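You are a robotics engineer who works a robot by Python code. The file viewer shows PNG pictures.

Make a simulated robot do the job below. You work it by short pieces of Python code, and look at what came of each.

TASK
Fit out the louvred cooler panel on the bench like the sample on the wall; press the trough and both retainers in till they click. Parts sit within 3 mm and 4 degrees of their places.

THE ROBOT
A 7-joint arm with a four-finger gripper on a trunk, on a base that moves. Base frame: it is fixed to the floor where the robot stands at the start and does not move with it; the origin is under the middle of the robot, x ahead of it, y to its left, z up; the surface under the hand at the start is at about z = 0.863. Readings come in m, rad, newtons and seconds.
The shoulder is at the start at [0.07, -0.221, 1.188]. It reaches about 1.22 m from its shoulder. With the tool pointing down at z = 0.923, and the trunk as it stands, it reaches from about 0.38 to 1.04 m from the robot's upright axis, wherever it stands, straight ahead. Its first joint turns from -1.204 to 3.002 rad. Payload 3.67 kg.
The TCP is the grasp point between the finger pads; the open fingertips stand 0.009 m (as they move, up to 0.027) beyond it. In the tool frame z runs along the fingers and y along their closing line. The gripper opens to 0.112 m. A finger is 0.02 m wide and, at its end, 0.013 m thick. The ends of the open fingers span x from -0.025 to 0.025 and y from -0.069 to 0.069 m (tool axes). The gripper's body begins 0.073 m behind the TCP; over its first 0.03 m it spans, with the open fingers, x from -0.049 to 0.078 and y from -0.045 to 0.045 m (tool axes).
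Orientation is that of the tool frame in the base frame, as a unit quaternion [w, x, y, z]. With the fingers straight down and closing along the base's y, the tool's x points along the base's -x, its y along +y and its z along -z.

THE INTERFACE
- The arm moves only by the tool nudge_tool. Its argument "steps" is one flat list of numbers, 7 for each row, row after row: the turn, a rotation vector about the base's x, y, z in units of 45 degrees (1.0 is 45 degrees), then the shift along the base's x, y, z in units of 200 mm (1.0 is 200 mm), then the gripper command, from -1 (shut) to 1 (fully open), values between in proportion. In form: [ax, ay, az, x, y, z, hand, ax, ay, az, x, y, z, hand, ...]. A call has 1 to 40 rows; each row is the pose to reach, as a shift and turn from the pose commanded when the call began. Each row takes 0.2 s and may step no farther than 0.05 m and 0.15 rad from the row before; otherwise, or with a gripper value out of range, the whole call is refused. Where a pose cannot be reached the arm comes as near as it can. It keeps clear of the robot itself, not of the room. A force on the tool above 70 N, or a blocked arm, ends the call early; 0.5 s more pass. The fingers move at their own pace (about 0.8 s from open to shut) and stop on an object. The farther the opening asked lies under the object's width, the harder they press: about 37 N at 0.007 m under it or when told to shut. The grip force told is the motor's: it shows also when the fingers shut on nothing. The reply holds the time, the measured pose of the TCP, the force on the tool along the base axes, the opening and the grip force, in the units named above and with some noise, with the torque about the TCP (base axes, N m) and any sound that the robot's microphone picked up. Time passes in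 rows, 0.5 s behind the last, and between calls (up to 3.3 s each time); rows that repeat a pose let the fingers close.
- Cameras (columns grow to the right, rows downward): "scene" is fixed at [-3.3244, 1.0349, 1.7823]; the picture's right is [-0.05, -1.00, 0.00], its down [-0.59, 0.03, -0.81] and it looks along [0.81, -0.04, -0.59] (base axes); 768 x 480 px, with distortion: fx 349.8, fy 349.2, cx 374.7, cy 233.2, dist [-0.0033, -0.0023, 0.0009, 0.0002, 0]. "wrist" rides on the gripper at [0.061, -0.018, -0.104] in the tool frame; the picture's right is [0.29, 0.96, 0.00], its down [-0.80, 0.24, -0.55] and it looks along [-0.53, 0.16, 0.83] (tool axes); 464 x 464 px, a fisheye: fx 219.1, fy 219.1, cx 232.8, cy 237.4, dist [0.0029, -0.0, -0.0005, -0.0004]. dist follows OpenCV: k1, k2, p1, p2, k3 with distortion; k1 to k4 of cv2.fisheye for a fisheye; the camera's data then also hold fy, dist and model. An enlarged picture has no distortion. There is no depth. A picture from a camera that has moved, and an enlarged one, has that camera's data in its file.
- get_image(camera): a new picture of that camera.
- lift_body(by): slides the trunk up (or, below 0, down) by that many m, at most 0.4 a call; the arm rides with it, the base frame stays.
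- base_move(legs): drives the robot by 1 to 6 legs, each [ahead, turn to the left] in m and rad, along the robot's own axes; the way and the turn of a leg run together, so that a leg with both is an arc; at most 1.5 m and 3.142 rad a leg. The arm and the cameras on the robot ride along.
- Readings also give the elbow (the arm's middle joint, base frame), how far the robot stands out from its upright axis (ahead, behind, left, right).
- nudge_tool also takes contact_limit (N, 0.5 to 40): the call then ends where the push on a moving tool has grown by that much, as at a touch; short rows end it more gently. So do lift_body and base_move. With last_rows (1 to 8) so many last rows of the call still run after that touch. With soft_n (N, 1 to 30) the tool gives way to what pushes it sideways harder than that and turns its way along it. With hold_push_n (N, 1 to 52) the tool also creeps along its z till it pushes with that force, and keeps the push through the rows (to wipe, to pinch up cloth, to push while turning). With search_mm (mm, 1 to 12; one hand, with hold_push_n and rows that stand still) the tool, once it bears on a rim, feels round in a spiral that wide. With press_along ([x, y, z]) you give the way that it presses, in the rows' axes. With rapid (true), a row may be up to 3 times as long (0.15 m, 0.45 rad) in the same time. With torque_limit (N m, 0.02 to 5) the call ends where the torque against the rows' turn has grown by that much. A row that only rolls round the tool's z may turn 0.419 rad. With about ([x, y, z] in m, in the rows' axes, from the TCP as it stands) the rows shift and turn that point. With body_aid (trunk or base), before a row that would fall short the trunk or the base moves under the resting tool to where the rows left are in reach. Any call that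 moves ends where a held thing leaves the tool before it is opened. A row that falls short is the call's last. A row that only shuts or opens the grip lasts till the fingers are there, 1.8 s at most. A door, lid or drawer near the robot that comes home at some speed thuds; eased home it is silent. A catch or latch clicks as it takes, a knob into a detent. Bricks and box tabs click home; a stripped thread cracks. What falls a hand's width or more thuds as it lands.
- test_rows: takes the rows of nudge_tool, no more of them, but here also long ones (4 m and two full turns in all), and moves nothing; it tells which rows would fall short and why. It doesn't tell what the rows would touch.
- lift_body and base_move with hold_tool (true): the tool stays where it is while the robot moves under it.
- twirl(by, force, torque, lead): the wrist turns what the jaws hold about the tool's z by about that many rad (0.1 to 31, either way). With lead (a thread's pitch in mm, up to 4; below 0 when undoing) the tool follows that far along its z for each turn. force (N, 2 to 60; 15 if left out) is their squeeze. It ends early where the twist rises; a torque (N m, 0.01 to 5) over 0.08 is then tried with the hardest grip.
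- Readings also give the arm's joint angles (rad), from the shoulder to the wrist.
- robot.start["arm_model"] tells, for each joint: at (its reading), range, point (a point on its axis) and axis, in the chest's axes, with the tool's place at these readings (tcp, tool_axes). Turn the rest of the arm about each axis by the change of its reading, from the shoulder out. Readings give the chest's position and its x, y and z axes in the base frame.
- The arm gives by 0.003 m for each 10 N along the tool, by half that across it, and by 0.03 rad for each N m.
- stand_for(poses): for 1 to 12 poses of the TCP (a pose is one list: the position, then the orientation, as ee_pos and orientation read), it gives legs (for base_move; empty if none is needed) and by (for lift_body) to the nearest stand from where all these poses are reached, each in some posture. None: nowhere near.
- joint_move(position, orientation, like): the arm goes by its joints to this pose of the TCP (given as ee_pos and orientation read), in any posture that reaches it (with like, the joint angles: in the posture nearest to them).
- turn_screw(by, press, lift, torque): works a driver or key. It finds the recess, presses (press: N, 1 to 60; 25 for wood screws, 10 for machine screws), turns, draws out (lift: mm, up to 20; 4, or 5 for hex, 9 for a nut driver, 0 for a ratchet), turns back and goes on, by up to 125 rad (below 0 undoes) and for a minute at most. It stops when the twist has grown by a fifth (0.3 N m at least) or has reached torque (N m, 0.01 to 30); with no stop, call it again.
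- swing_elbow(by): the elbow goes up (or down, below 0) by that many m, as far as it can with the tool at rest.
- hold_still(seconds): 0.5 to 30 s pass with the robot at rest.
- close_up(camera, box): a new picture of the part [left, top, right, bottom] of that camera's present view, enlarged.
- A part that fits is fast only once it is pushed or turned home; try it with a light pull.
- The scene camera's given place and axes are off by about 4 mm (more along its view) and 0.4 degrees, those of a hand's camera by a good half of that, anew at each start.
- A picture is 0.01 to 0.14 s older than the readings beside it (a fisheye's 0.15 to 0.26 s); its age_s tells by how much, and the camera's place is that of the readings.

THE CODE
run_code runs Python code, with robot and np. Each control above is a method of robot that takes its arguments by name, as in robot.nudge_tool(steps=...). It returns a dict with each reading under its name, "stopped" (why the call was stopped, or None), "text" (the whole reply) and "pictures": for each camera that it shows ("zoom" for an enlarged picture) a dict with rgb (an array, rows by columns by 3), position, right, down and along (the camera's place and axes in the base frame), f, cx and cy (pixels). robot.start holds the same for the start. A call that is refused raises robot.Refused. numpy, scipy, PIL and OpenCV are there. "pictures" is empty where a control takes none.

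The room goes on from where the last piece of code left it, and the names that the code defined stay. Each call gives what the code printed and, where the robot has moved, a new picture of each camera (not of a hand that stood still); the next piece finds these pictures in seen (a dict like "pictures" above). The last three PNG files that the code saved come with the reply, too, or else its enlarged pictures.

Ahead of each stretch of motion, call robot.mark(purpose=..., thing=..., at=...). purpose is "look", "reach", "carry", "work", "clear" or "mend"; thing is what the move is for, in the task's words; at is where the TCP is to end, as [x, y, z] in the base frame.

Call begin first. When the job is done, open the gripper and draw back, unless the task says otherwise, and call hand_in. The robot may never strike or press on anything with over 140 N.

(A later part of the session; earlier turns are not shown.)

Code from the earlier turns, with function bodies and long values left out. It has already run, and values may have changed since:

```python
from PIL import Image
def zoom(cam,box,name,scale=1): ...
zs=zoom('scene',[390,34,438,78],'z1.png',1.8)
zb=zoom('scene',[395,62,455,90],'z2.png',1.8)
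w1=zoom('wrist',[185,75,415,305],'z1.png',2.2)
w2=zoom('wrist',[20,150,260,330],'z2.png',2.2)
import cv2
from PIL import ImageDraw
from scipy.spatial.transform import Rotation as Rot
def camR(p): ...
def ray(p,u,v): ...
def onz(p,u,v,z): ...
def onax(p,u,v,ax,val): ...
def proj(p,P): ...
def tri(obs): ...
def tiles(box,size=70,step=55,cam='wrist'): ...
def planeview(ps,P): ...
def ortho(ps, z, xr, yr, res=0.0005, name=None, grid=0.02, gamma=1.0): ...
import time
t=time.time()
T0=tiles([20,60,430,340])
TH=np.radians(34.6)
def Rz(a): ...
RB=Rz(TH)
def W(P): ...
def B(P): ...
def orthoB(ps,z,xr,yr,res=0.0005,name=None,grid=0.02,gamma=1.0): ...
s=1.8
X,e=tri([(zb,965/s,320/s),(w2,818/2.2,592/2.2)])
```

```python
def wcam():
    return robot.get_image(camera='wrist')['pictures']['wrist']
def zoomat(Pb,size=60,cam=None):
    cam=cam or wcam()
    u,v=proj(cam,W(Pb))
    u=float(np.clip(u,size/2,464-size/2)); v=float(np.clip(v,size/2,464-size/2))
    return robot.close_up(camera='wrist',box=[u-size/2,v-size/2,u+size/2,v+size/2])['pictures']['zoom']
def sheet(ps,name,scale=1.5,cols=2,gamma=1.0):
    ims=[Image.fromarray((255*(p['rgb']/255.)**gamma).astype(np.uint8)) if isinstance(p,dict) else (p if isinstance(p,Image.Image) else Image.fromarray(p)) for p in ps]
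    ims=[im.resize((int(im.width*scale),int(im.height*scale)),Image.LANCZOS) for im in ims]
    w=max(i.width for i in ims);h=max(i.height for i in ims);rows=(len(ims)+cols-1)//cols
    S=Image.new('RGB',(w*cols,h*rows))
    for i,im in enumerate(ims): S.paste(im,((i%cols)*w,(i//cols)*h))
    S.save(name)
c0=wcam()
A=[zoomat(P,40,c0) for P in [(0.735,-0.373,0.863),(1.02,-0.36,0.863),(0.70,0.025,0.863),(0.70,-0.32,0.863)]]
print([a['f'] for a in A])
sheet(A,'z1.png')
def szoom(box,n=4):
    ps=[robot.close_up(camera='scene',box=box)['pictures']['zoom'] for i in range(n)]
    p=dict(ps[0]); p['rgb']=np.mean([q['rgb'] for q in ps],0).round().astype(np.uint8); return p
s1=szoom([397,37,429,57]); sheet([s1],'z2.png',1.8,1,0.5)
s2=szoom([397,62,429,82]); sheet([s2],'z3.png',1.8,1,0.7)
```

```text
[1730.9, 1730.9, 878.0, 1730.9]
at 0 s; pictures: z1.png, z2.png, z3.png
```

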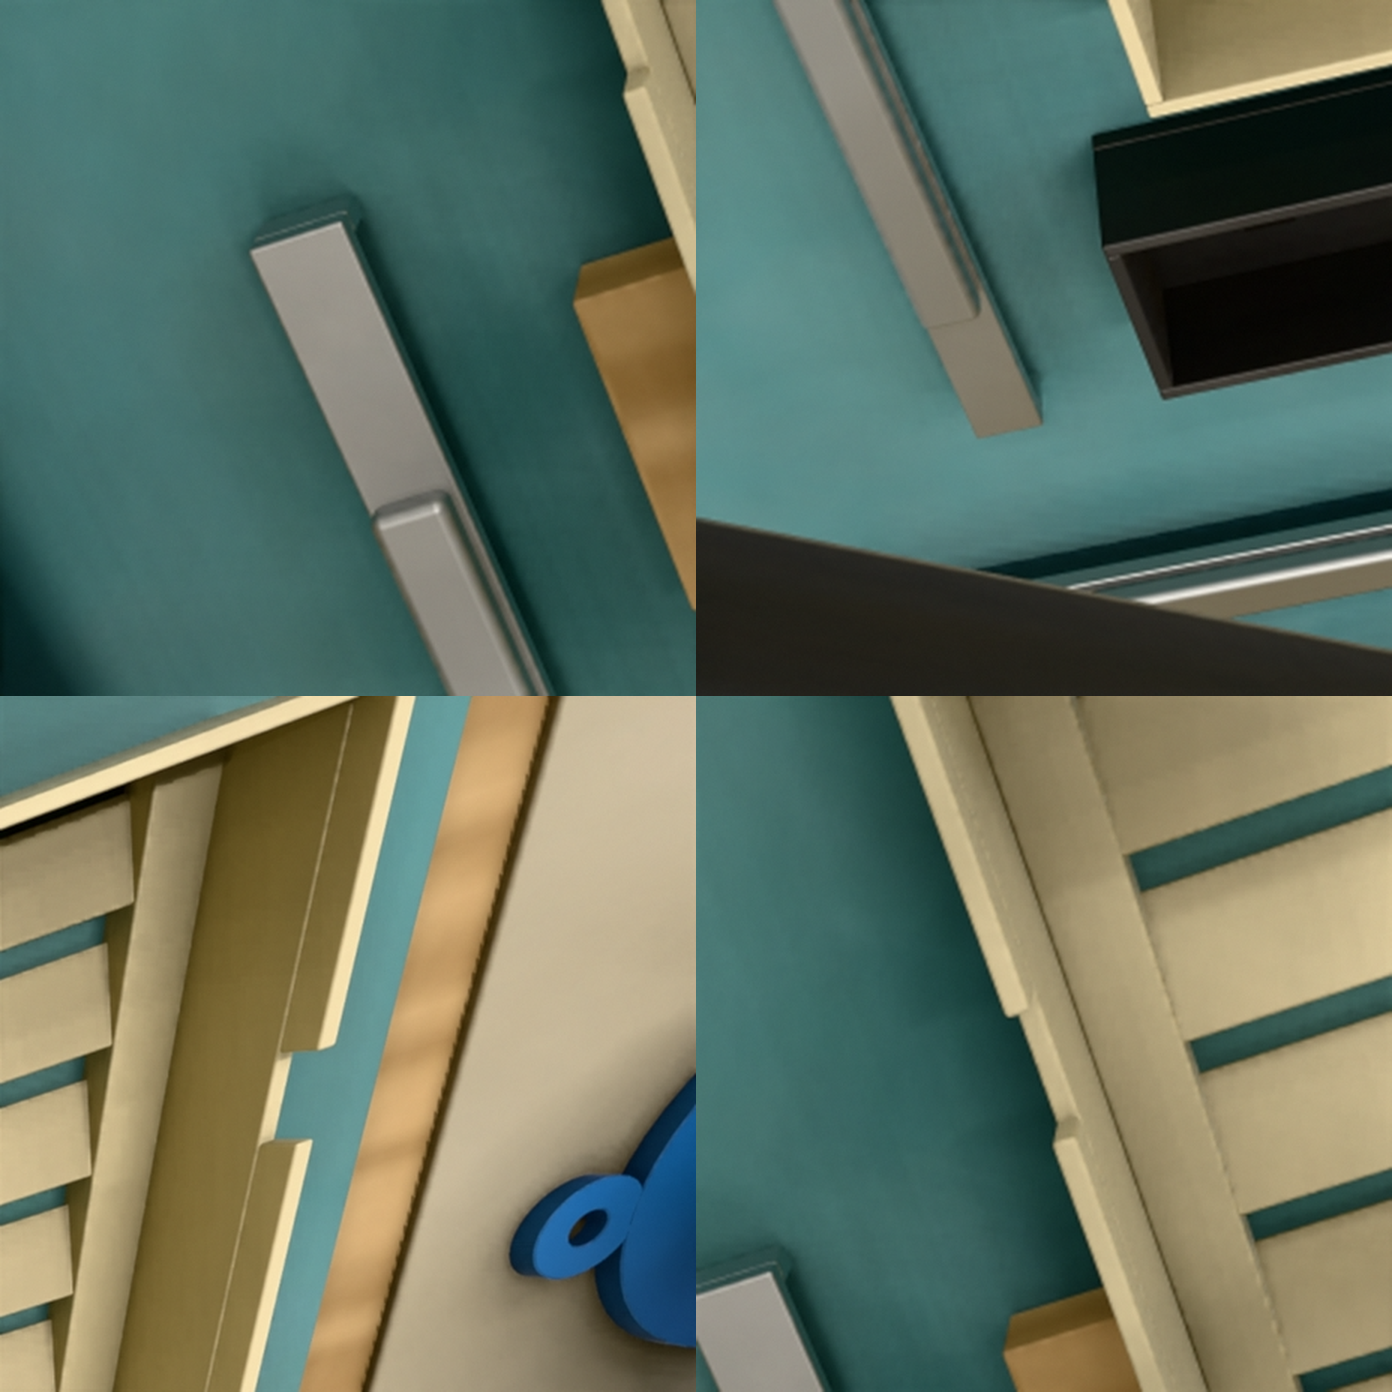

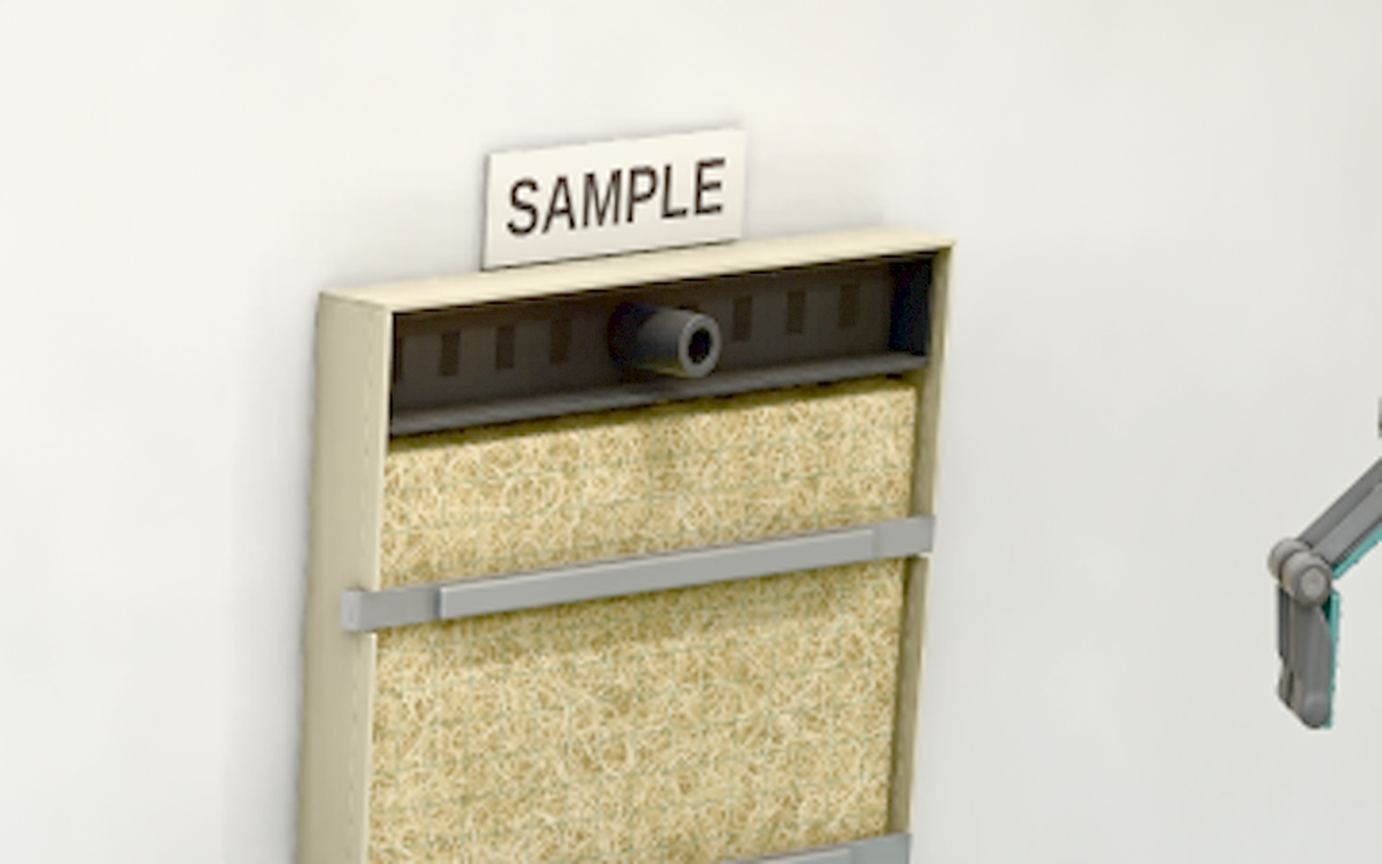

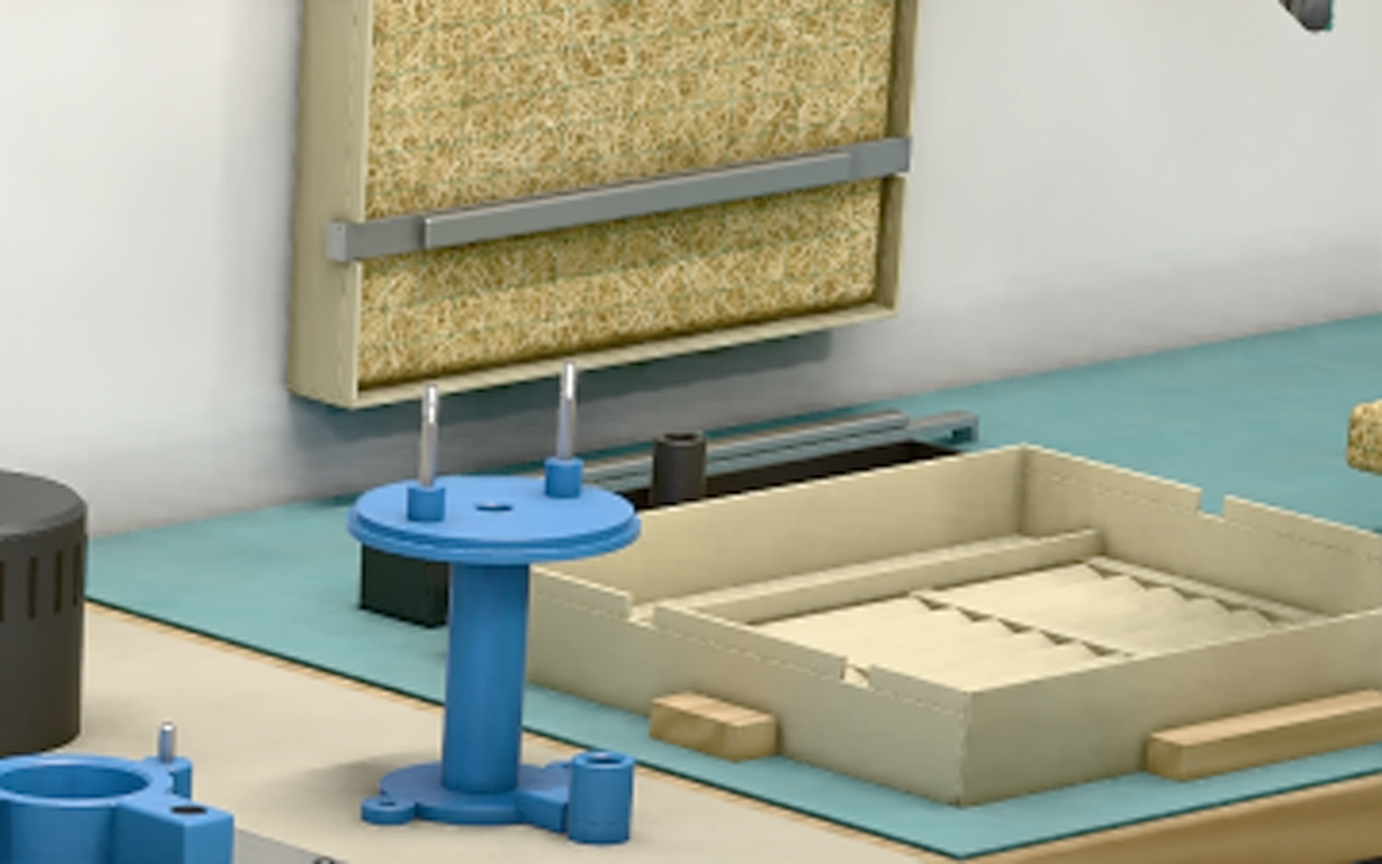

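```python
from scipy.optimize import least_squares
def adj(p,rv,dt=(0,0,0)):
    q=dict(p); R=Rot.from_rotvec(rv).as_matrix()@camR(p)
    q['right'],q['down'],q['along']=R[:,0],R[:,1],R[:,2]; q['position']=np.array(p['position'])+np.array(dt); return q
def px(u,v,s): return np.array([(u+0.5)/s-0.5,(v+0.5)/s-0.5])
names='x0 y0 Lx Ly H zb th sx sy sz'.split()
def res(q,show=False):
    x0,y0,Lx,Ly,H,z0,th,sx,sy,sz=q[:10]; rs=q[10:13]; rw=q[13:16]; tw=q[16:19]
    R=Rz(th); P=lambda a,b,c: W([x0,y0,z0])+R@np.array([a,b,c])
    S=lambda a,b,c: W([sx,sy,sz])+R@np.array([a,b,c])
    Zb,Zs,W1=adj(zb,rs),adj(zs,rs),adj(w1,rw,tw)
    o=[(Zb,P(0,0,H),(640,558),1.8),(Zb,P(0,0,0),(636,651),1.8),(Zb,P(0,-Ly,H),(1127,462),1.8),(Zb,P(0,-Ly,0),(1119,553),1.8),(Zb,P(Lx,-Ly,H),(690,350),1.8),
       (W1,P(0,0,H),(821,182),2.2),(W1,P(0,-Ly,H),(66,464),2.2),(W1,P(Lx,-Ly,H),(218,890),2.2),(W1,P(Lx,0,H),(682,786),2.2),
       (Zs,S(0,0,0),(434,730),1.8),(Zs,S(0,-Ly,0),(814,666),1.8),(Zs,S(0,0,Lx),(456,167),1.8),(Zs,S(0,-Ly,Lx),(857,121),1.8),(Zs,S(H,0,Lx),(409,157),1.8),(Zs,S(H,0,0),(388,718),1.8),
       (Zs,np.array([0.719-0.015,0.1475+0.0615,1.101]),(1110,463),1.8),(Zs,np.array([0.719-0.015,0.1475-0.0615,1.101]),(1340,461),1.8)]
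    r=[proj(p,X)-px(*uv,s) for p,X,uv,s in o]
    if show: print(np.round(r,1).tolist())
    return np.concatenate(r+[rs/0.007,rw/0.004,tw/0.002])
q0=np.r_[0.63,0,0.285,0.3,0.05,0.863,TH,1.12,0,0.9,np.zeros(9)]
sol=least_squares(res,q0,x_scale=0.001); res(sol.x,True)
print(dict(zip(names,np.round(sol.x,4))),np.degrees(sol.x[6]),sol.x[10:].round(4))
rs=sol.x[10:13]
Zb=adj(zb,rs);S2=adj(s2,rs)
X,e=tri([(Zb,*px(965,320,1.8)),(w2,*px(818,592,2.2))]); print('pad corner top',B(X),e)
```

```text
[[1.3, -0.3], [-0.6, 0.1], [0.4, 0.3], [-0.8, 0.1], [-0.3, 0.2], [0.3, -0.0], [-0.3, -0.2], [0.7, 0.5], [-0.5, 0.3], [-1.5, -0.1], [1.3, -0.7], [-0.1, 0.1], [-0.3, -0.3], [0.6, 0.9], [-0.1, 0.0], [1.1, -0.4], [-1.2, 0.0]]
{'x0': np.float64(0.6307), 'y0': np.float64(-0.0029), 'Lx': np.float64(0.2974), 'Ly': np.float64(0.3131), 'H': np.float64(0.0402), 'zb': np.float64(0.8658), 'th': np.float64(0.6014), 'sx': np.float64(1.172), 'sy': np.float64(-0.1635), 'sz': np.float64(0.8984)} 34.45921388426493 [-0.0025  0.0045  0.0007  0.0015 -0.0007 -0.0012  0.0004  0.0006  0.0017]
pad corner top [ 0.85131197 -0.43164177  0.91822728] [np.float64(0.0011082108102342491), np.float64(0.0011082108102345649)]
at 0 s; pictures: none, as the robot has not moved
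```

```python
orthoB(T0,0.904,(0.60,1.03),(-0.40,0.02),res=0.0003,name='o1.png',grid=0.02,gamma=0.8);
orthoB(T0,0.916,(0.58,0.90),(-0.78,-0.38),res=0.0003,name='o2.png',grid=0.02);
s3=szoom([429,66,453,81]); sheet([s3],'z3.png',1.8,1,0.7)
Zs=adj(zs,rs)
def onB(p,u,v,ax,val):
    d=B(ray(p,u,v)); o=B(p['position']); return o+d*(val-o[ax])/d[ax]
print('wall/bench', onB(Zb,*px(1045,233,1.8),2,0.8658), onB(Zb,*px(0,412,1.8),2,0.8658))
for uv in [(434,730),(814,666),(456,167),(857,121)]: print(onB(Zs,*px(*uv,1.8),0,1.14))
print('far retainer right end top',onB(S2,*px(978,417,1.8),2,0.878),'bottom',onB(S2,*px(977,442,1.8),2,0.8658))
print('trough left-far bottom',onB(S2,*px(360,607,1.8),2,0.8658),'left-near',onB(S2,*px(432,627,1.8),2,0.8658))
print('spigot top',onB(S2,*px(680,437,1.8),0,0.99))
```

```text
wall/bench [ 1.16498475 -0.8175045   0.8658    ] [ 1.17255762 -0.07907511  0.8658    ]
[ 1.14       -0.13759159  0.9065877 ]
[ 1.14       -0.44446032  0.90629252]
[ 1.14       -0.13571231  1.20153806]
[ 1.14       -0.44676838  1.20107379]
far retainer right end top [ 1.07606723 -0.43673802  0.878     ] bottom [ 1.08373374 -0.44487266  0.8658    ]
trough left-far bottom [ 1.01068558 -0.03179915  0.8658    ] left-near [ 0.96723305 -0.03264345  0.8658    ]
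spigot top [ 0.99       -0.18321394  0.9147811 ]
at 0 s; pictures: o1.png, o2.png, z3.png
```

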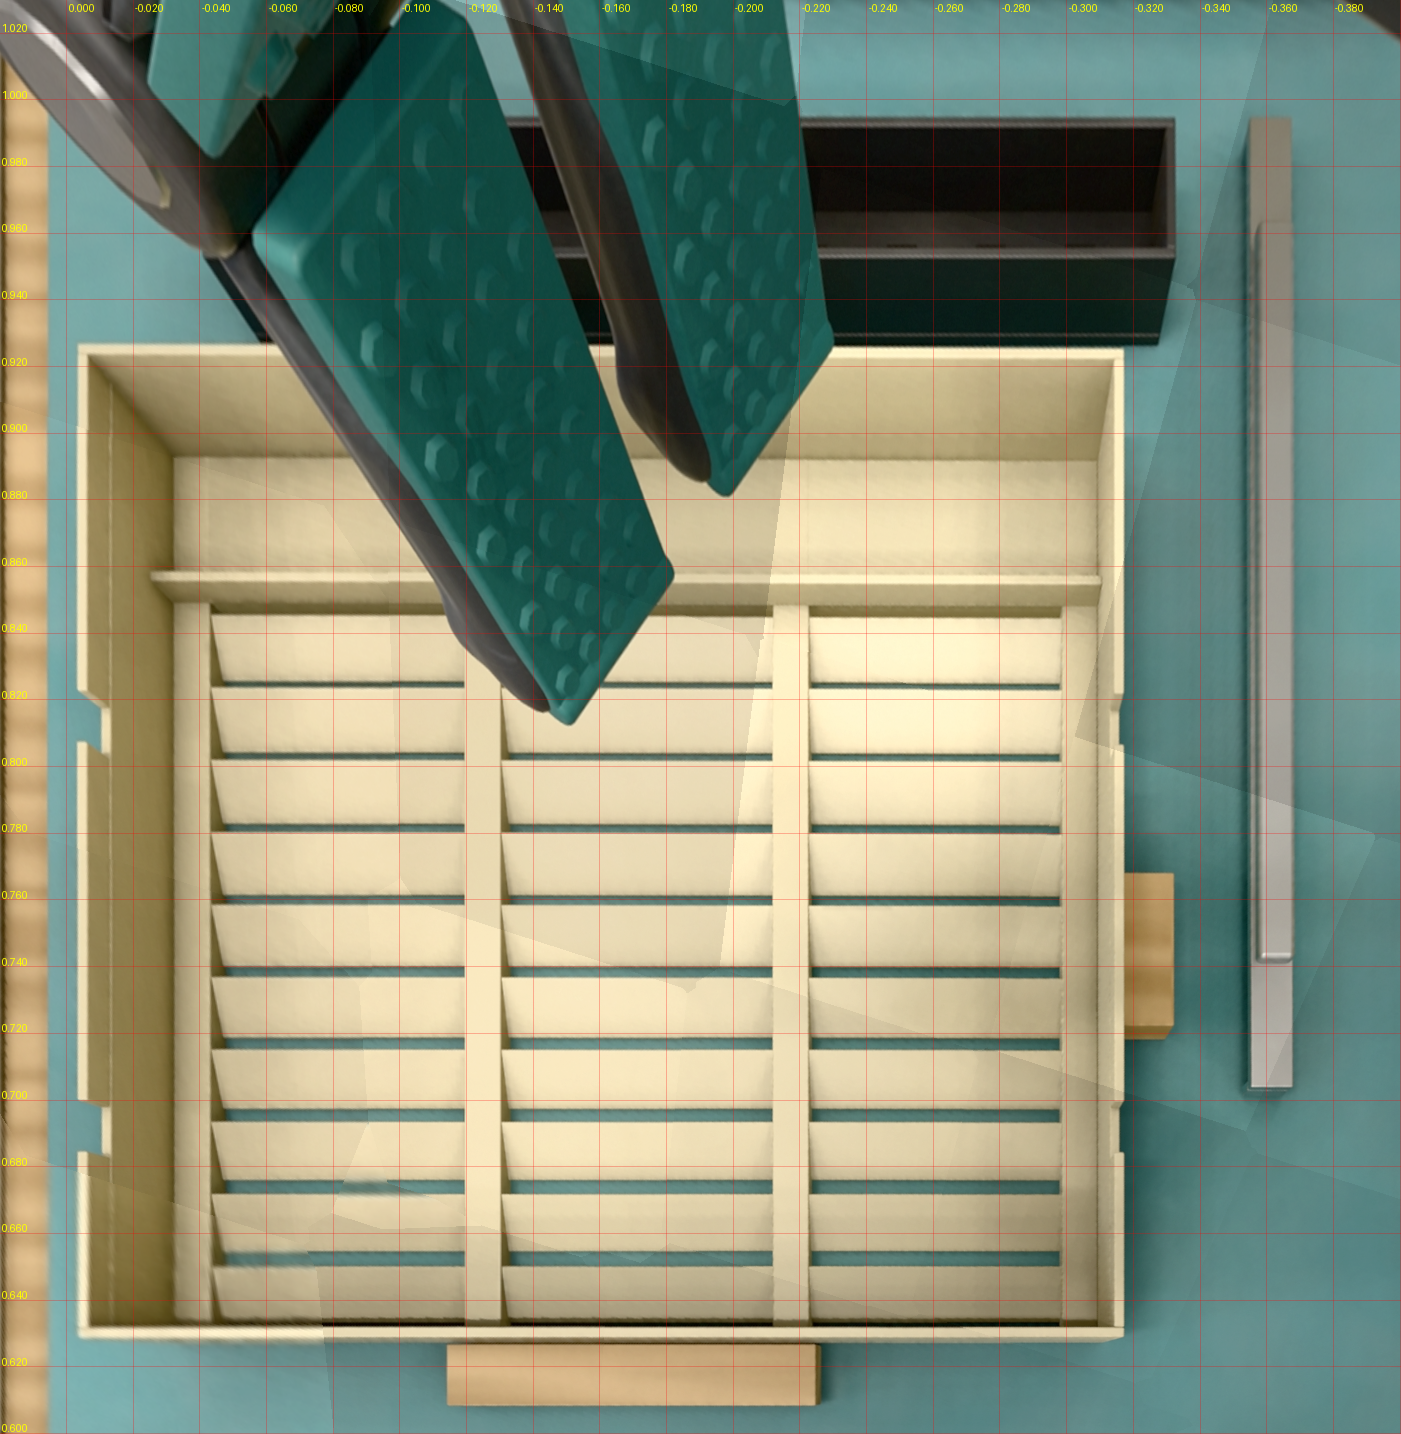

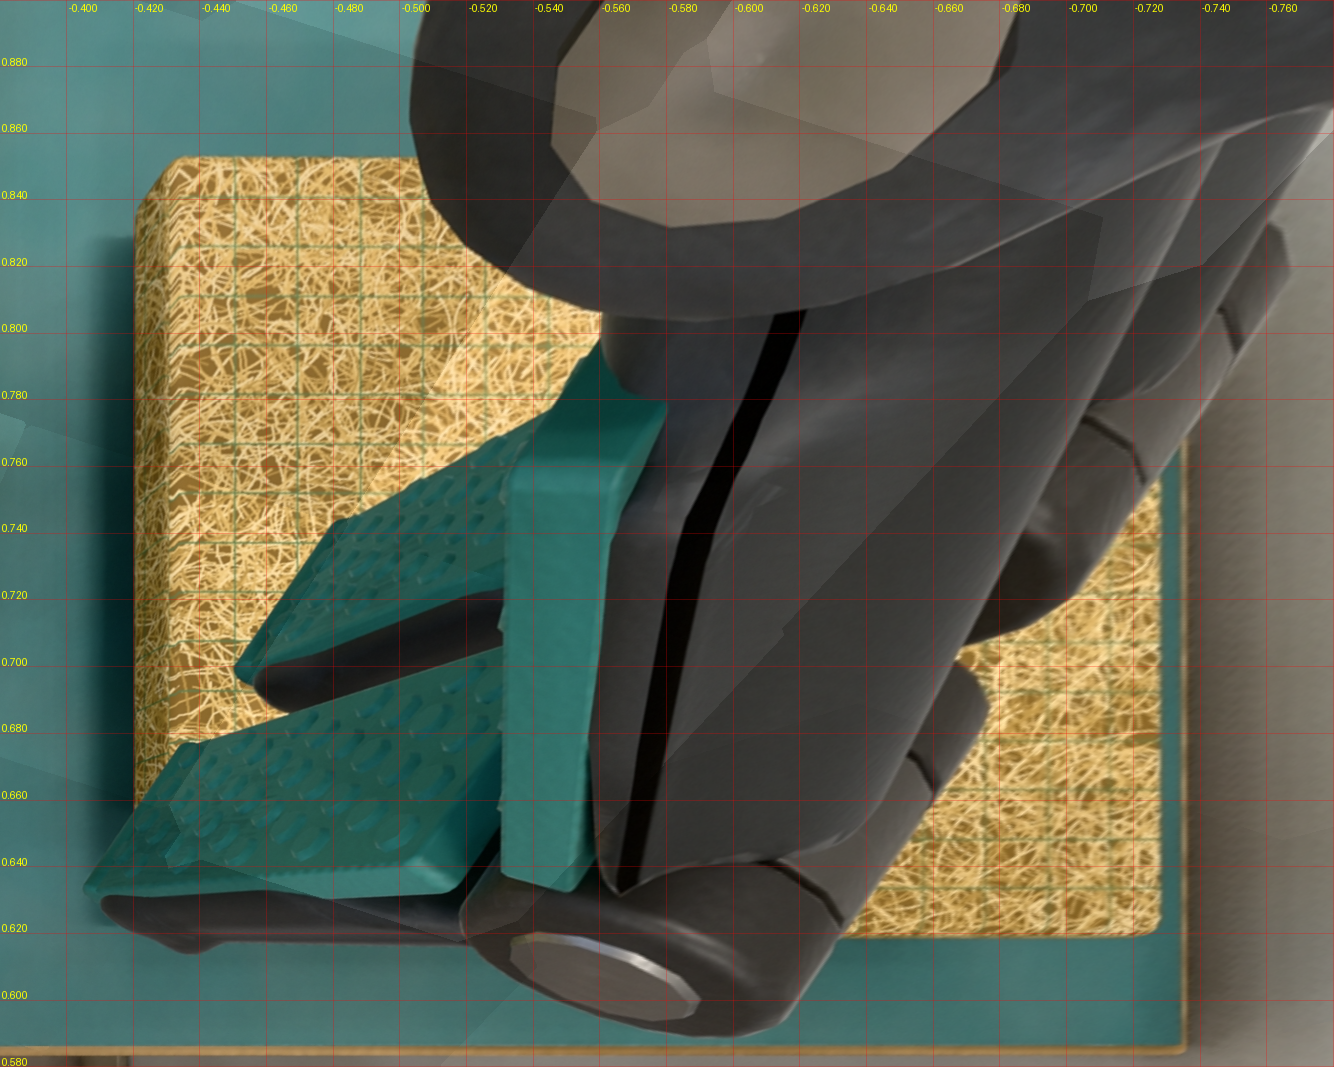

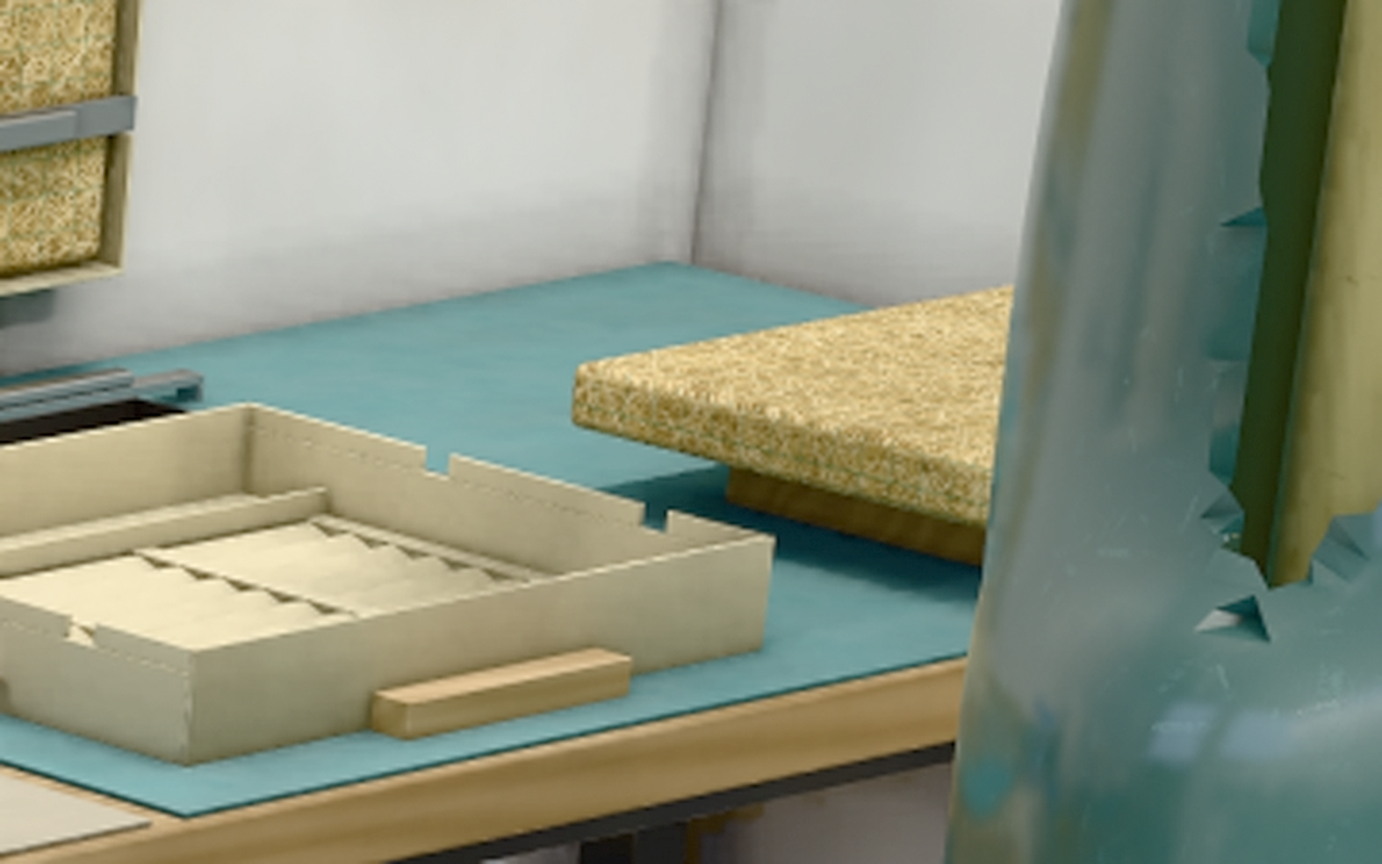

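```python
sg=adj(szoom([428,38,457,61]),rs)
res_=0.0002
ys=np.arange(0.1475+0.11,0.1475-0.11,-res_); zs_=np.arange(1.11+0.20,1.11-0.03,-res_)
Z,Y=np.meshgrid(zs_,ys,indexing='ij')
out=planeview([sg],np.stack([np.full(Z.shape,0.694),Y,Z],-1))
im=Image.fromarray((255*(out/255.)**0.7).astype(np.uint8)); d=ImageDraw.Draw(im,'RGBA')
for k in range(-10,11):
    c=(0.11-k*0.01)/res_; d.line([(c,0),(c,im.height)],fill=(255,0,0,70)); d.text((c+2,2),str(k*10),fill=(0,0,255,255))
for k in range(-2,20):
    r=(0.2-k*0.01)/res_; d.line([(0,r),(im.width,r)],fill=(255,0,0,70)); d.text((2,r-11),str(k*10),fill=(0,0,255,255))
im.save('g.png')
def quat(R): 
    q=Rot.from_matrix(R).as_quat(); return [float(q[3]),*map(float,q[:3])]
def Rq(q): return Rot.from_quat([q[1],q[2],q[3],q[0]]).as_matrix()
D0=np.diag([-1.,1,-1])
def Ry(a): return Rot.from_rotvec([0,a,0]).as_matrix()
def Rx(a): return Rot.from_rotvec([a,0,0]).as_matrix()
rad=np.radians
def down(yaw=0,lean=0): return RB@Ry(-rad(lean))@Rz(rad(yaw))@D0   # lean>0: fingers point toward the wall
def pose(Pb,R): return [*map(float,W(Pb)),*quat(R)]
for yaw in (90,-90):
    print(yaw,'tool x in B',B(down(yaw,90)[:,0]).round(2),'y',B(down(yaw,90)[:,1]).round(2),'z',B(down(yaw,90)[:,2]).round(2))
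    ps=[pose((0.99,-0.1835,0.915),down()),pose((0.99,-0.1835,1.0),down()),pose((0.9,-0.16,0.92),down()),
    pose((0.55,-0.58,0.905),down(yaw,88)),pose((0.63,-0.58,0.905),down(yaw,88)),pose((0.57,-0.16,0.93),down(yaw,80)),pose((0.6,-0.16,0.97),down(yaw,88)),
    pose((1.075,-0.28,0.895),down(yaw,20)),pose((0.87,-0.37,0.895),down()),pose((0.69,-0.16,0.92),down(yaw))]
    print(robot.stand_for(poses=ps)['text'])
```

```text
90 tool x in B [-0. -1. -0.] y [-0.  0. -1.] z [ 1.  0. -0.]
legs: [[0.0, 0.785], [0.3182, 0.0], [0.0, -0.785]]
by: 0.2
-90 tool x in B [ 0.  1. -0.] y [0. 0. 1.] z [ 1.  0. -0.]
legs: [[0.0, 0.785], [0.3182, 0.0], [0.0, -0.785]]
by: 0.2
at 0 s; pictures: scene, wrist, g.png
```

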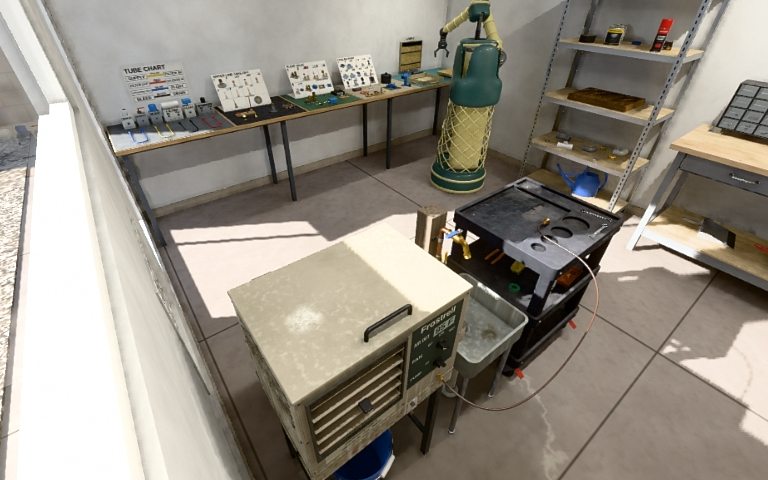

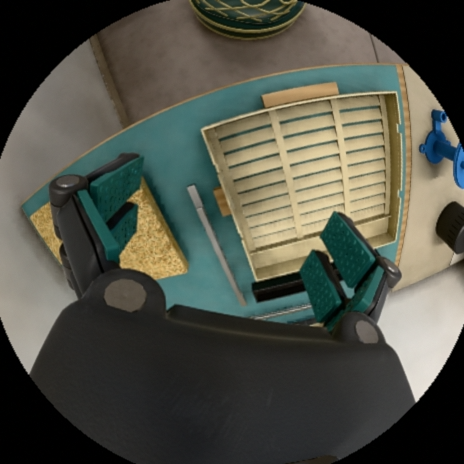

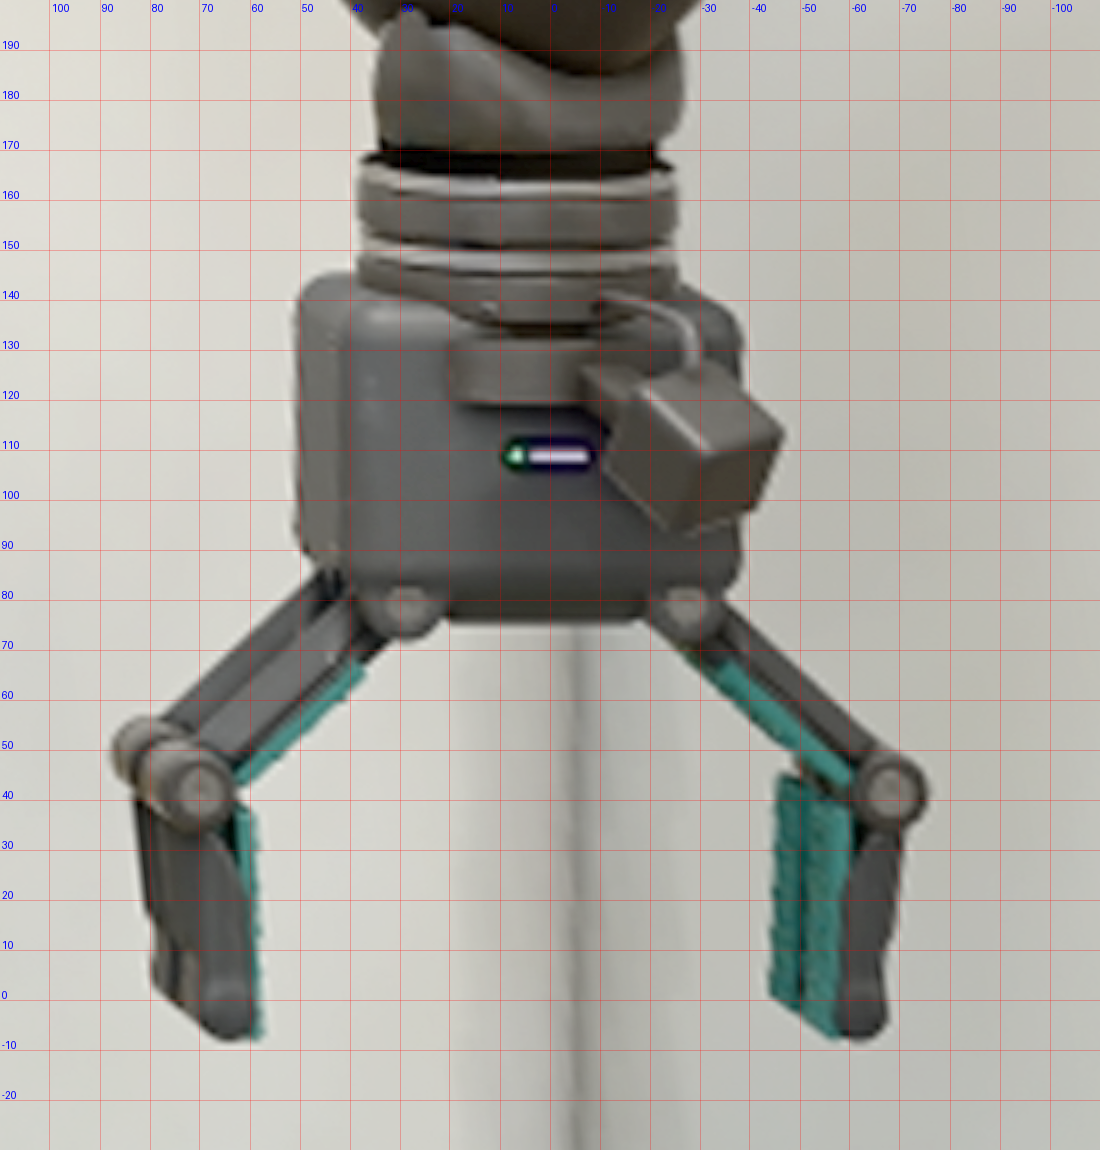

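```python
def virt(Pb,R,st):
    # st: x,y (base frame), heading of a planned stand -> the same pose as seen from the present stand
    Rr=Rz(0.002-st[2]); p=Rr@(W(Pb)-np.array([st[0],st[1],0]))+np.array([-0.0049,-0.0012,0]); return p,Rr@R
def arc(d,a):
    return (-0.0049+d*np.sin(a)/a, -0.0012+d*(1-np.cos(a))/a, a+0.002)
def plan(yaw): return [((0.99,-0.1835,1.0),down()),((0.99,-0.1835,0.92),down()),((0.9,-0.16,0.93),down()),((0.9,-0.16,1.0),down()),
    ((0.55,-0.58,0.95),down(yaw,88)),((0.55,-0.58,0.905),down(yaw,88)),((0.62,-0.58,0.905),down(yaw,88)),((0.6,-0.16,0.97),down(yaw,88)),((0.56,-0.16,0.93),down(yaw,80)),((0.6,-0.16,1.0),down(yaw,70)),
    ((0.87,-0.37,1.0),down()),((0.87,-0.37,0.9),down()),((0.69,-0.16,0.925),down(yaw)),((1.075,-0.28,0.9),down(yaw,5)),((0.81,-0.16,0.925),down(yaw))]
for d,a in [(0.0001,34.5),(0.06,34.5),(0.12,34.5),(0.12,25),(0.18,25),(0.18,34.5)]:
    st=arc(d,rad(a))
    for yaw in (90,-90):
        rows=[]
        for Pb,R in plan(yaw):
            p,Rv=virt(Pb,R,st)
            rows+= [*(Rot.from_matrix(Rv@D0.T).as_rotvec()/rad(45)),*((p-np.array(robot.start['ee_pos']))/0.2),0]
        try: print(d,a,yaw,robot.test_rows(steps=[float(x) for x in rows])['text'])
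        except Exception as e: print(d,a,yaw,'ERR',e)
```

```text
0.0001 34.5 90 would fall short: row 5, 6, 7, 8, 9, 10, 11 (row 5: joint 5 at its end (1 is at the shoulder); short by 0.187 m and 0.716 rad; another posture of the arm reaches the last pose; with body_aid the robot looks for a place from which the rows are in reach)
0.0001 34.5 -90 would fall short: row 8, 9, 10, 11 (row 8: joint 4 at its end (1 is at the shoulder); short by 0.059 m and 0.0 rad; another posture of the arm reaches the last pose; with body_aid the robot looks for a place from which the rows are in reach)
0.06 34.5 90 would fall short: row 5, 6, 7, 8, 9, 10, 11 (row 5: joint 5 at its end (1 is at the shoulder); short by 0.196 m and 0.75 rad; another posture of the arm reaches the last pose; with body_aid the robot looks for a place from which the rows are in reach)
0.06 34.5 -90 would fall short: row 8, 9, 10, 11 (row 8: joint 4 at its end (1 is at the shoulder); short by 0.214 m and 0.0 rad; another posture of the arm reaches the last pose; with body_aid the robot looks for a place from which the rows are in reach)
0.12 34.5 90 would fall short: row 5, 6, 7, 8, 9, 10, 11 (row 5: joint 4 at its end (1 is at the shoulder); short by 0.249 m and 0.942 rad; another posture of the arm reaches the last pose; with body_aid the robot looks for a place from which the rows are in reach)
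0.12 34.5 -90 would fall short: row 8, 9, 10, 11 (row 8: joint 4 at its end (1 is at the shoulder); short by 0.29 m and 0.0 rad; another posture of the arm reaches the last pose; with body_aid the robot looks for a place from which the rows are in reach)
0.12 25 90 would fall short: row 5, 6, 7, 8, 9, 10, 11 (row 5: joint 4, 5 at its end (1 is at the shoulder); short by 0.198 m and 0.768 rad; another posture of the arm reaches the last pose; with body_aid the robot looks for a place from which the rows are in reach)
0.12 25 -90 would fall short: row 8, 9, 10, 11, 13 (row 8: joint 4 at its end (1 is at the shoulder); short by 0.261 m and 0.0 rad; another posture of the arm reaches the last pose; with body_aid the robot looks for a place from which the rows are in reach)
0.18 25 90 would fall short: row 5, 6, 7, 8, 9, 10, 11 (row 5: joint 4 at its end (1 is at the shoulder); short by 0.27 m and 1.012 rad; another posture of the arm reaches the last pose; with body_aid the robot looks for a place from which the rows are in reach)
0.18 25 -90 would fall short: row 5, 6, 8, 9, 10, 11 (row 5: joint 4 at its end (1 is at the shoulder); short by 0.216 m and 0.803 rad; another posture of the arm reaches the last pose; with body_aid the robot looks for a place from which the rows are in reach)
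0.18 34.5 90 would fall short: row 5, 6, 7, 8, 9, 10, 11 (row 5: joint 4 at its end (1 is at the shoulder); short by 0.309 m and 1.152 rad; another posture of the arm reaches the last pose; with body_aid the robot looks for a place from which the rows are in reach)
0.18 34.5 -90 would fall short: row 5, 6, 7, 8, 9, 10, 11 (row 5: joint 4 at its end (1 is at the shoulder); short by 0.265 m and 0.995 rad; another posture of the arm reaches the last pose; with body_aid the robot looks for a place from which the rows are in reach)
at 0 s; pictures: scene, wrist
```

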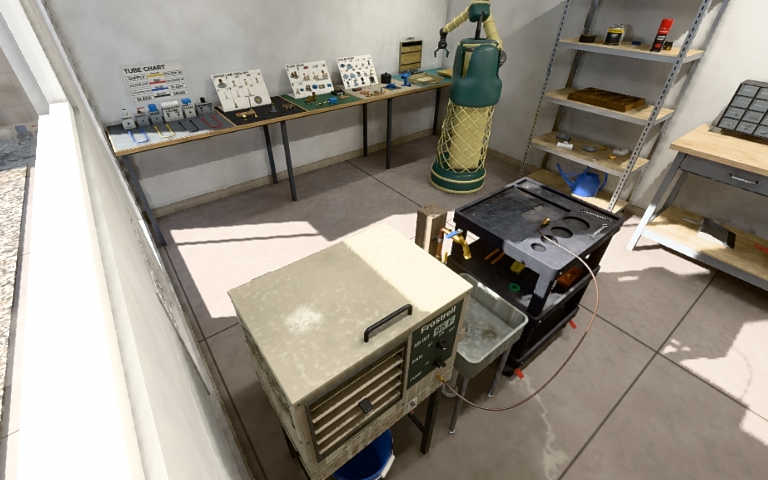

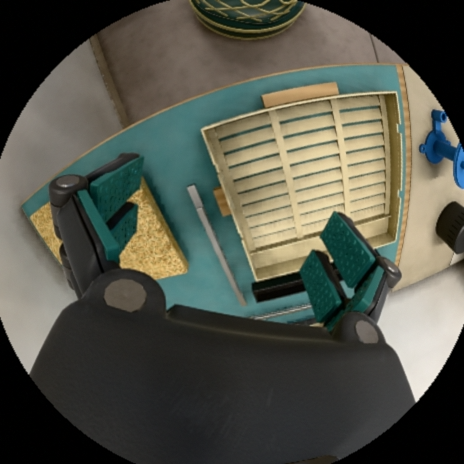

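```python
AM=robot.start['arm_model']; AT=np.array(AM['at']); LIM=np.array(AM['range']); PT=np.array(AM['point']); AX=np.array(AM['axis']); AX/=np.linalg.norm(AX,axis=1)[:,None]
def fk(q):
    R=np.eye(3);t=np.zeros(3);pts=[]
    for i in range(7):
        pts.append(R@PT[i]+t)
        Ri=Rot.from_rotvec(AX[i]*(q[i]-AT[i])).as_matrix()
        t=R@(PT[i]-Ri@PT[i])+t; R=R@Ri
    return R@np.array(AM['tcp'])+t,R@np.array(AM['tool_axes']).T,np.array(pts)
for j4 in (0.035,1.0,1.57,2.0,2.3,2.513):
    q=AT.copy();q[3]=j4;p,R,pts=fk(q);print(j4,np.linalg.norm(pts[5]-pts[1]).round(3))
def test(pl,st=(-0.0049,-0.0012,0.002),dz=0):
    rows=[]
    for Pb,R in pl:
        p,Rv=virt(np.array(Pb)-[0,0,dz],R,st)
        rows+= [*(Rot.from_matrix(Rv@D0.T).as_rotvec()/rad(45)),*((p-np.array(robot.start['ee_pos']))/0.2),0]
    return robot.test_rows(steps=[float(x) for x in rows])
for dz in (0,0.1,0.2):
  for yaw in (90,-90):
    pl=[((0.55,-0.58,0.97),down(yaw,75)),((0.55,-0.58,0.905),down(yaw,90)),((0.62,-0.58,0.905),down(yaw,90)),((0.62,-0.55,0.96),down(yaw,90)),((0.6,-0.16,0.96),down(yaw,88)),((0.6,-0.16,0.92),down(yaw,80)),((0.56,-0.16,0.93),down(yaw,80)),((0.6,-0.16,1.0),down(yaw,70)),((0.75,-0.16,1.08),down())]
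    r=test(pl,dz=dz); print(dz,yaw,r['text'])
print(r.keys())
```

```text
0.035 1.001
1.0 0.913
1.57 0.76
2.0 0.603
2.3 0.477
2.513 0.381
0 90 would fall short: row 5, 6, 7, 8, 9 (row 5: joint 3, 5 at its end (1 is at the shoulder); short by 0.271 m and 0.07 rad; another posture of the arm reaches the last pose; with body_aid the robot looks for a place from which the rows are in reach)
0 -90 every row is in reach
0.1 90 would fall short: row 1, 5, 6, 7, 8, 9 (row 1: joint 5 at its end (1 is at the shoulder); short by 0.1 m and 0.611 rad; another posture of the arm reaches the last pose; with body_aid the robot looks for a place from which the rows are in reach)
0.1 -90 every row is in reach
0.2 90 would fall short: row 1, 2, 3, 4, 5, 6, 7, 8, 9 (row 1: joint 5 at its end (1 is at the shoulder); short by 0.153 m and 0.785 rad; another posture of the arm reaches the last pose; with body_aid the robot looks for a place from which the rows are in reach)
0.2 -90 would fall short: row 9 (row 9: the arm would meet the robot's body; short by 0.064 m and 0.733 rad; another posture of the arm reaches the last pose; with body_aid the robot looks for a place from which the rows are in reach)
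dict_keys(['stopped', 'text', 'would fall short', 'pictures'])
at 0 s; pictures: scene, wrist
```

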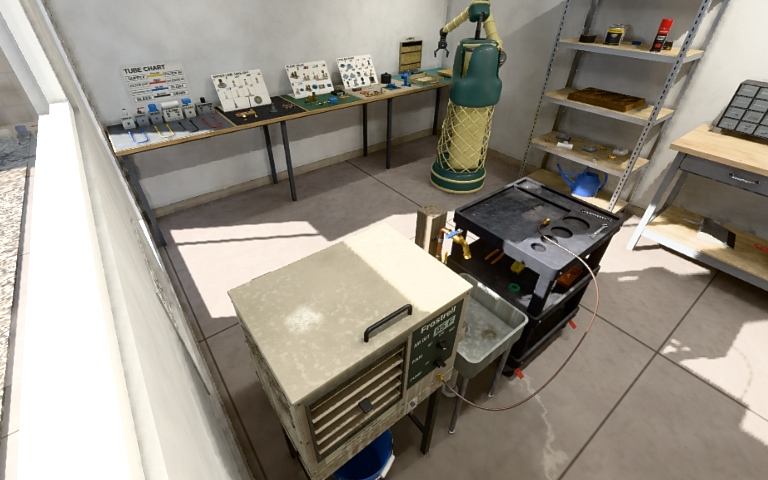

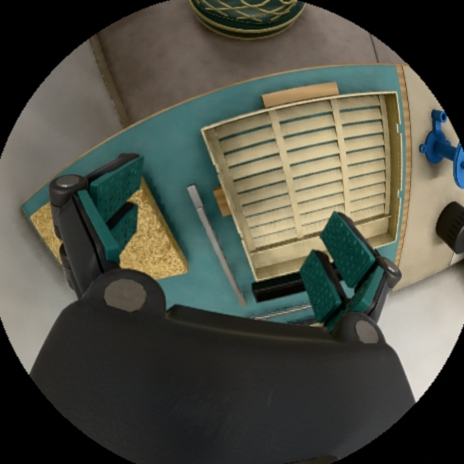

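```python
from scipy.spatial.transform import Slerp
from scipy.ndimage import gaussian_filter1d
S={'p':np.array(robot.start['ee_pos']),'R':Rq(robot.start['orientation']),'w':0.112}
LOG=[]
def rowsfor(wps,v=0.2,wv=0.65,blend=0.03,ease=2.0):
    # wps: (position in bench axes, R, opening); corners are rounded, start and end eased
    P=[S['p']]+[W(w[0]) for w in wps]; Rs=[S['R']]; G=[S['w']]
    for w in wps: Rs.append(Rs[-1] if w[1] is None else w[1]); G.append(G[-1] if w[2] is None else w[2])
    P=np.array(P); RR=Rot.from_matrix(np.array(Rs))
    dt=[max(np.linalg.norm(P[i+1]-P[i])/v,(RR[i+1]*RR[i].inv()).magnitude()/wv,abs(G[i+1]-G[i])/0.14,1e-3) for i in range(len(wps))]
    T=np.r_[0,np.cumsum(dt)]; N=600; ts=np.linspace(0,T[-1],N); ts[-1]=T[-1]
    X=np.c_[np.stack([np.interp(ts,T,P[:,k]) for k in range(3)],1)-S['p'],(Slerp(T,RR)(ts)*RR[0].inv()).as_rotvec(),np.interp(ts,T,G)]
    if blend and len(wps)>1:
        sg=blend/v/2/(T[-1]/N); E=np.r_[2*X[0]-X[:0:-1],X,2*X[-1]-X[-2::-1]]; X=gaussian_filter1d(E,sg,axis=0)[N-1:2*N-1]
    n=max(1,int(np.ceil(T[-1]/0.2+min(ease,T[-1]/0.2))))
    u=np.linspace(0,n,n*20+1); e=max(min(ease,n/2),1e-6); sp=np.minimum(1,np.minimum(u,n-u)/e); s=np.r_[0,np.cumsum((sp[1:]+sp[:-1])/2)]; s=(s/s[-1])[20::20]
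    Y=np.stack([np.interp(s*T[-1],ts,X[:,k]) for k in range(7)],1)
    rows=np.c_[Y[:,3:6]/rad(45),Y[:,:3]/0.2,np.clip(Y[:,6]/0.056-1,-1,1)]
    return rows,(P[-1],Rs[-1],G[-1])
def angs(R):
    M=RB.T@R; return 'x',M[:,0].round(4).tolist(),'y',M[:,1].round(4).tolist(),'z',M[:,2].round(4).tolist()
def report(r):
    LOG.append({k:v for k,v in r.items() if k!='pictures'})
    print('t',r['time_s'],'B',B(r['ee_pos']).round(4),'cmd',B(S['p']).round(4),'F',B(r['force']).round(1),'T',B(r['torque']).round(2),'w',r['gripper_width'],'gf',r['grasp_force'],'stopped',r['stopped'])
    print('  ',angs(Rq(r['orientation'])),'q',r['joint angles'],'elbow',B(r['elbow']).round(3))
    known=('time_s','ee_pos','orientation','force','torque','gripper_width','grasp_force','joint angles','elbow','trunk travel left (down, up)','robot x, y, heading','stands out','chest position','chest axes','text','pictures','stopped')
    ex={k:v for k,v in r.items() if k not in known}
    if ex: print('  ',ex)
def go(wps,v=0.2,wv=0.65,blend=0.03,ease=2.0,hold=0,check=True,**kw):
    rows,end=rowsfor(wps,v,wv,blend,ease)
    if hold: rows=np.r_[rows,np.repeat(rows[-1:],hold,0)]
    steps=[float(x) for x in rows.ravel()]
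    if check:
        t=robot.test_rows(steps=steps)['text']
        if 'every row is in reach' not in t: raise RuntimeError(t)
    r=robot.nudge_tool(steps=steps,**kw)
    if r['stopped'] or kw.get('hold_push_n') or kw.get('soft_n'):
        S['p']=np.array(r['ee_pos']); S['R']=Rq(r['orientation']); S['w']=end[2]
    else: S['p'],S['R'],S['w']=end
    report(r); return r
cs=[wcam() for i in range(5)]
print(np.std([c['position'] for c in cs],0),np.std([c['along'] for c in cs],0))
robot.mark(purpose='reach',thing='pad',at=W((0.622,-0.579,0.905)).tolist())
r=go([((0.585,-0.52,1.01),down(-82,62),0.07)])
```

```text
[0. 0. 0.] [0. 0. 0.]
t 3.1 B [ 0.5845 -0.5204  1.009 ] cmd [ 0.585 -0.52   1.01 ] F [-0.1  1.4  0.2] T [0.02 0.01 0.01] w 0.0709 gf 0.0 stopped None
   ('x', [-0.0672, 0.9901, -0.1232], 'y', [0.4607, 0.1403, 0.8764], 'z', [0.885, 0.0022, -0.4656]) q [2.318, 0.51, 0.405, 2.129, -0.347, 0.525, 0.85] elbow [ 0.092 -0.626  1.476]
   {"joints allow a turn about the tool's z of": [4.363, -2.269]}
at 3 s; pictures: scene, wrist
```

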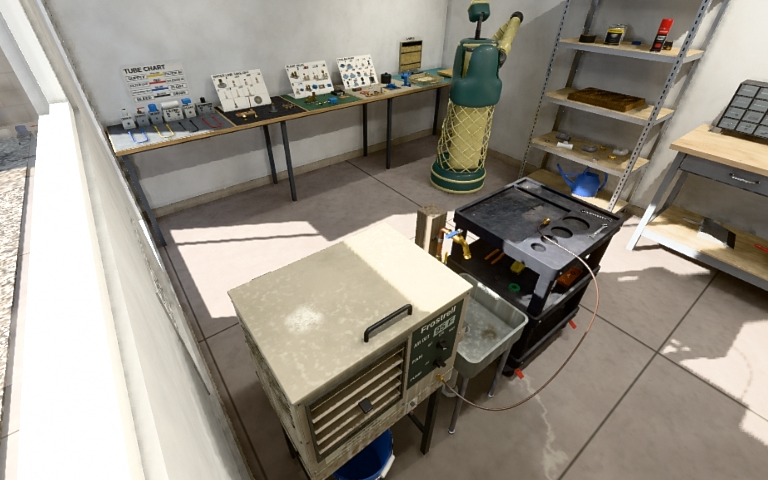

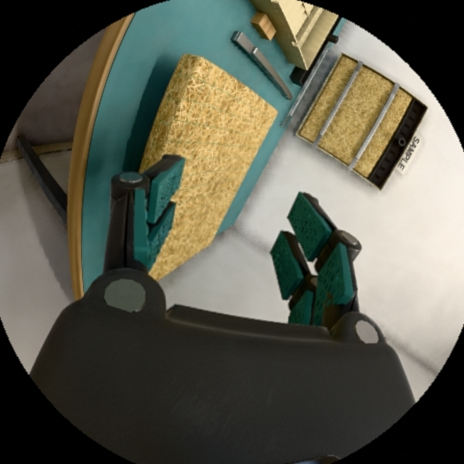

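```python
T1=tiles([110,0,430,290],size=60,step=48)
c1=wcam(); print(B(c1['position']))
def viewB(ps,ax,val,hr,vr,res=0.0003,name=None,grid=0.02,gamma=1.0):
    # plane x=val (ax 0; left = +y) or y=val (ax 1; left = +x); up = +z
    hs=np.arange(hr[1],hr[0],-res); vs=np.arange(vr[1],vr[0],-res); V,H=np.meshgrid(vs,hs,indexing='ij'); C=np.full(V.shape,val)
    out=planeview(ps,W(np.stack([C,H,V] if ax==0 else [H,C,V],-1)))
    im=Image.fromarray((255*(out/255.)**gamma).astype(np.uint8)); d=ImageDraw.Draw(im,'RGBA')
    if grid:
        for x in np.arange(np.ceil(vr[0]/grid)*grid,vr[1],grid):
            r=(vr[1]-x)/res; d.line([(0,r),(im.width,r)],fill=(255,0,0,70)); d.text((2,r-11),'%.3f'%x,fill=(255,0,255,255))
        for y in np.arange(np.ceil(hr[0]/grid)*grid,hr[1],grid):
            c=(hr[1]-y)/res; d.line([(c,0),(c,im.height)],fill=(255,0,0,70)); d.text((c+2,2),'%.3f'%y,fill=(255,0,255,255))
    if name: im.save(name)
    return out
orthoB(T1,0.916,(0.58,0.90),(-0.78,-0.38),res=0.0003,name='o1.png',grid=0.02);
viewB(T1,0,1.14,(-0.49,-0.10),(0.84,1.23),name='o2.png',gamma=0.7)
a=zoomat((0.73,-0.37,0.875),40,c1); b=zoomat((1.0,-0.38,0.875),40,c1); c=zoomat((0.625,-0.435,0.905),40,c1); d=zoomat((1.08,-0.42,0.875),30,c1)
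A1=[a,b,c,d]; sheet(A1,'z3.png')
```

```text
[ 0.48010072 -0.46264775  1.0354    ]
at 3 s; pictures: o1.png, o2.png, z3.png
```

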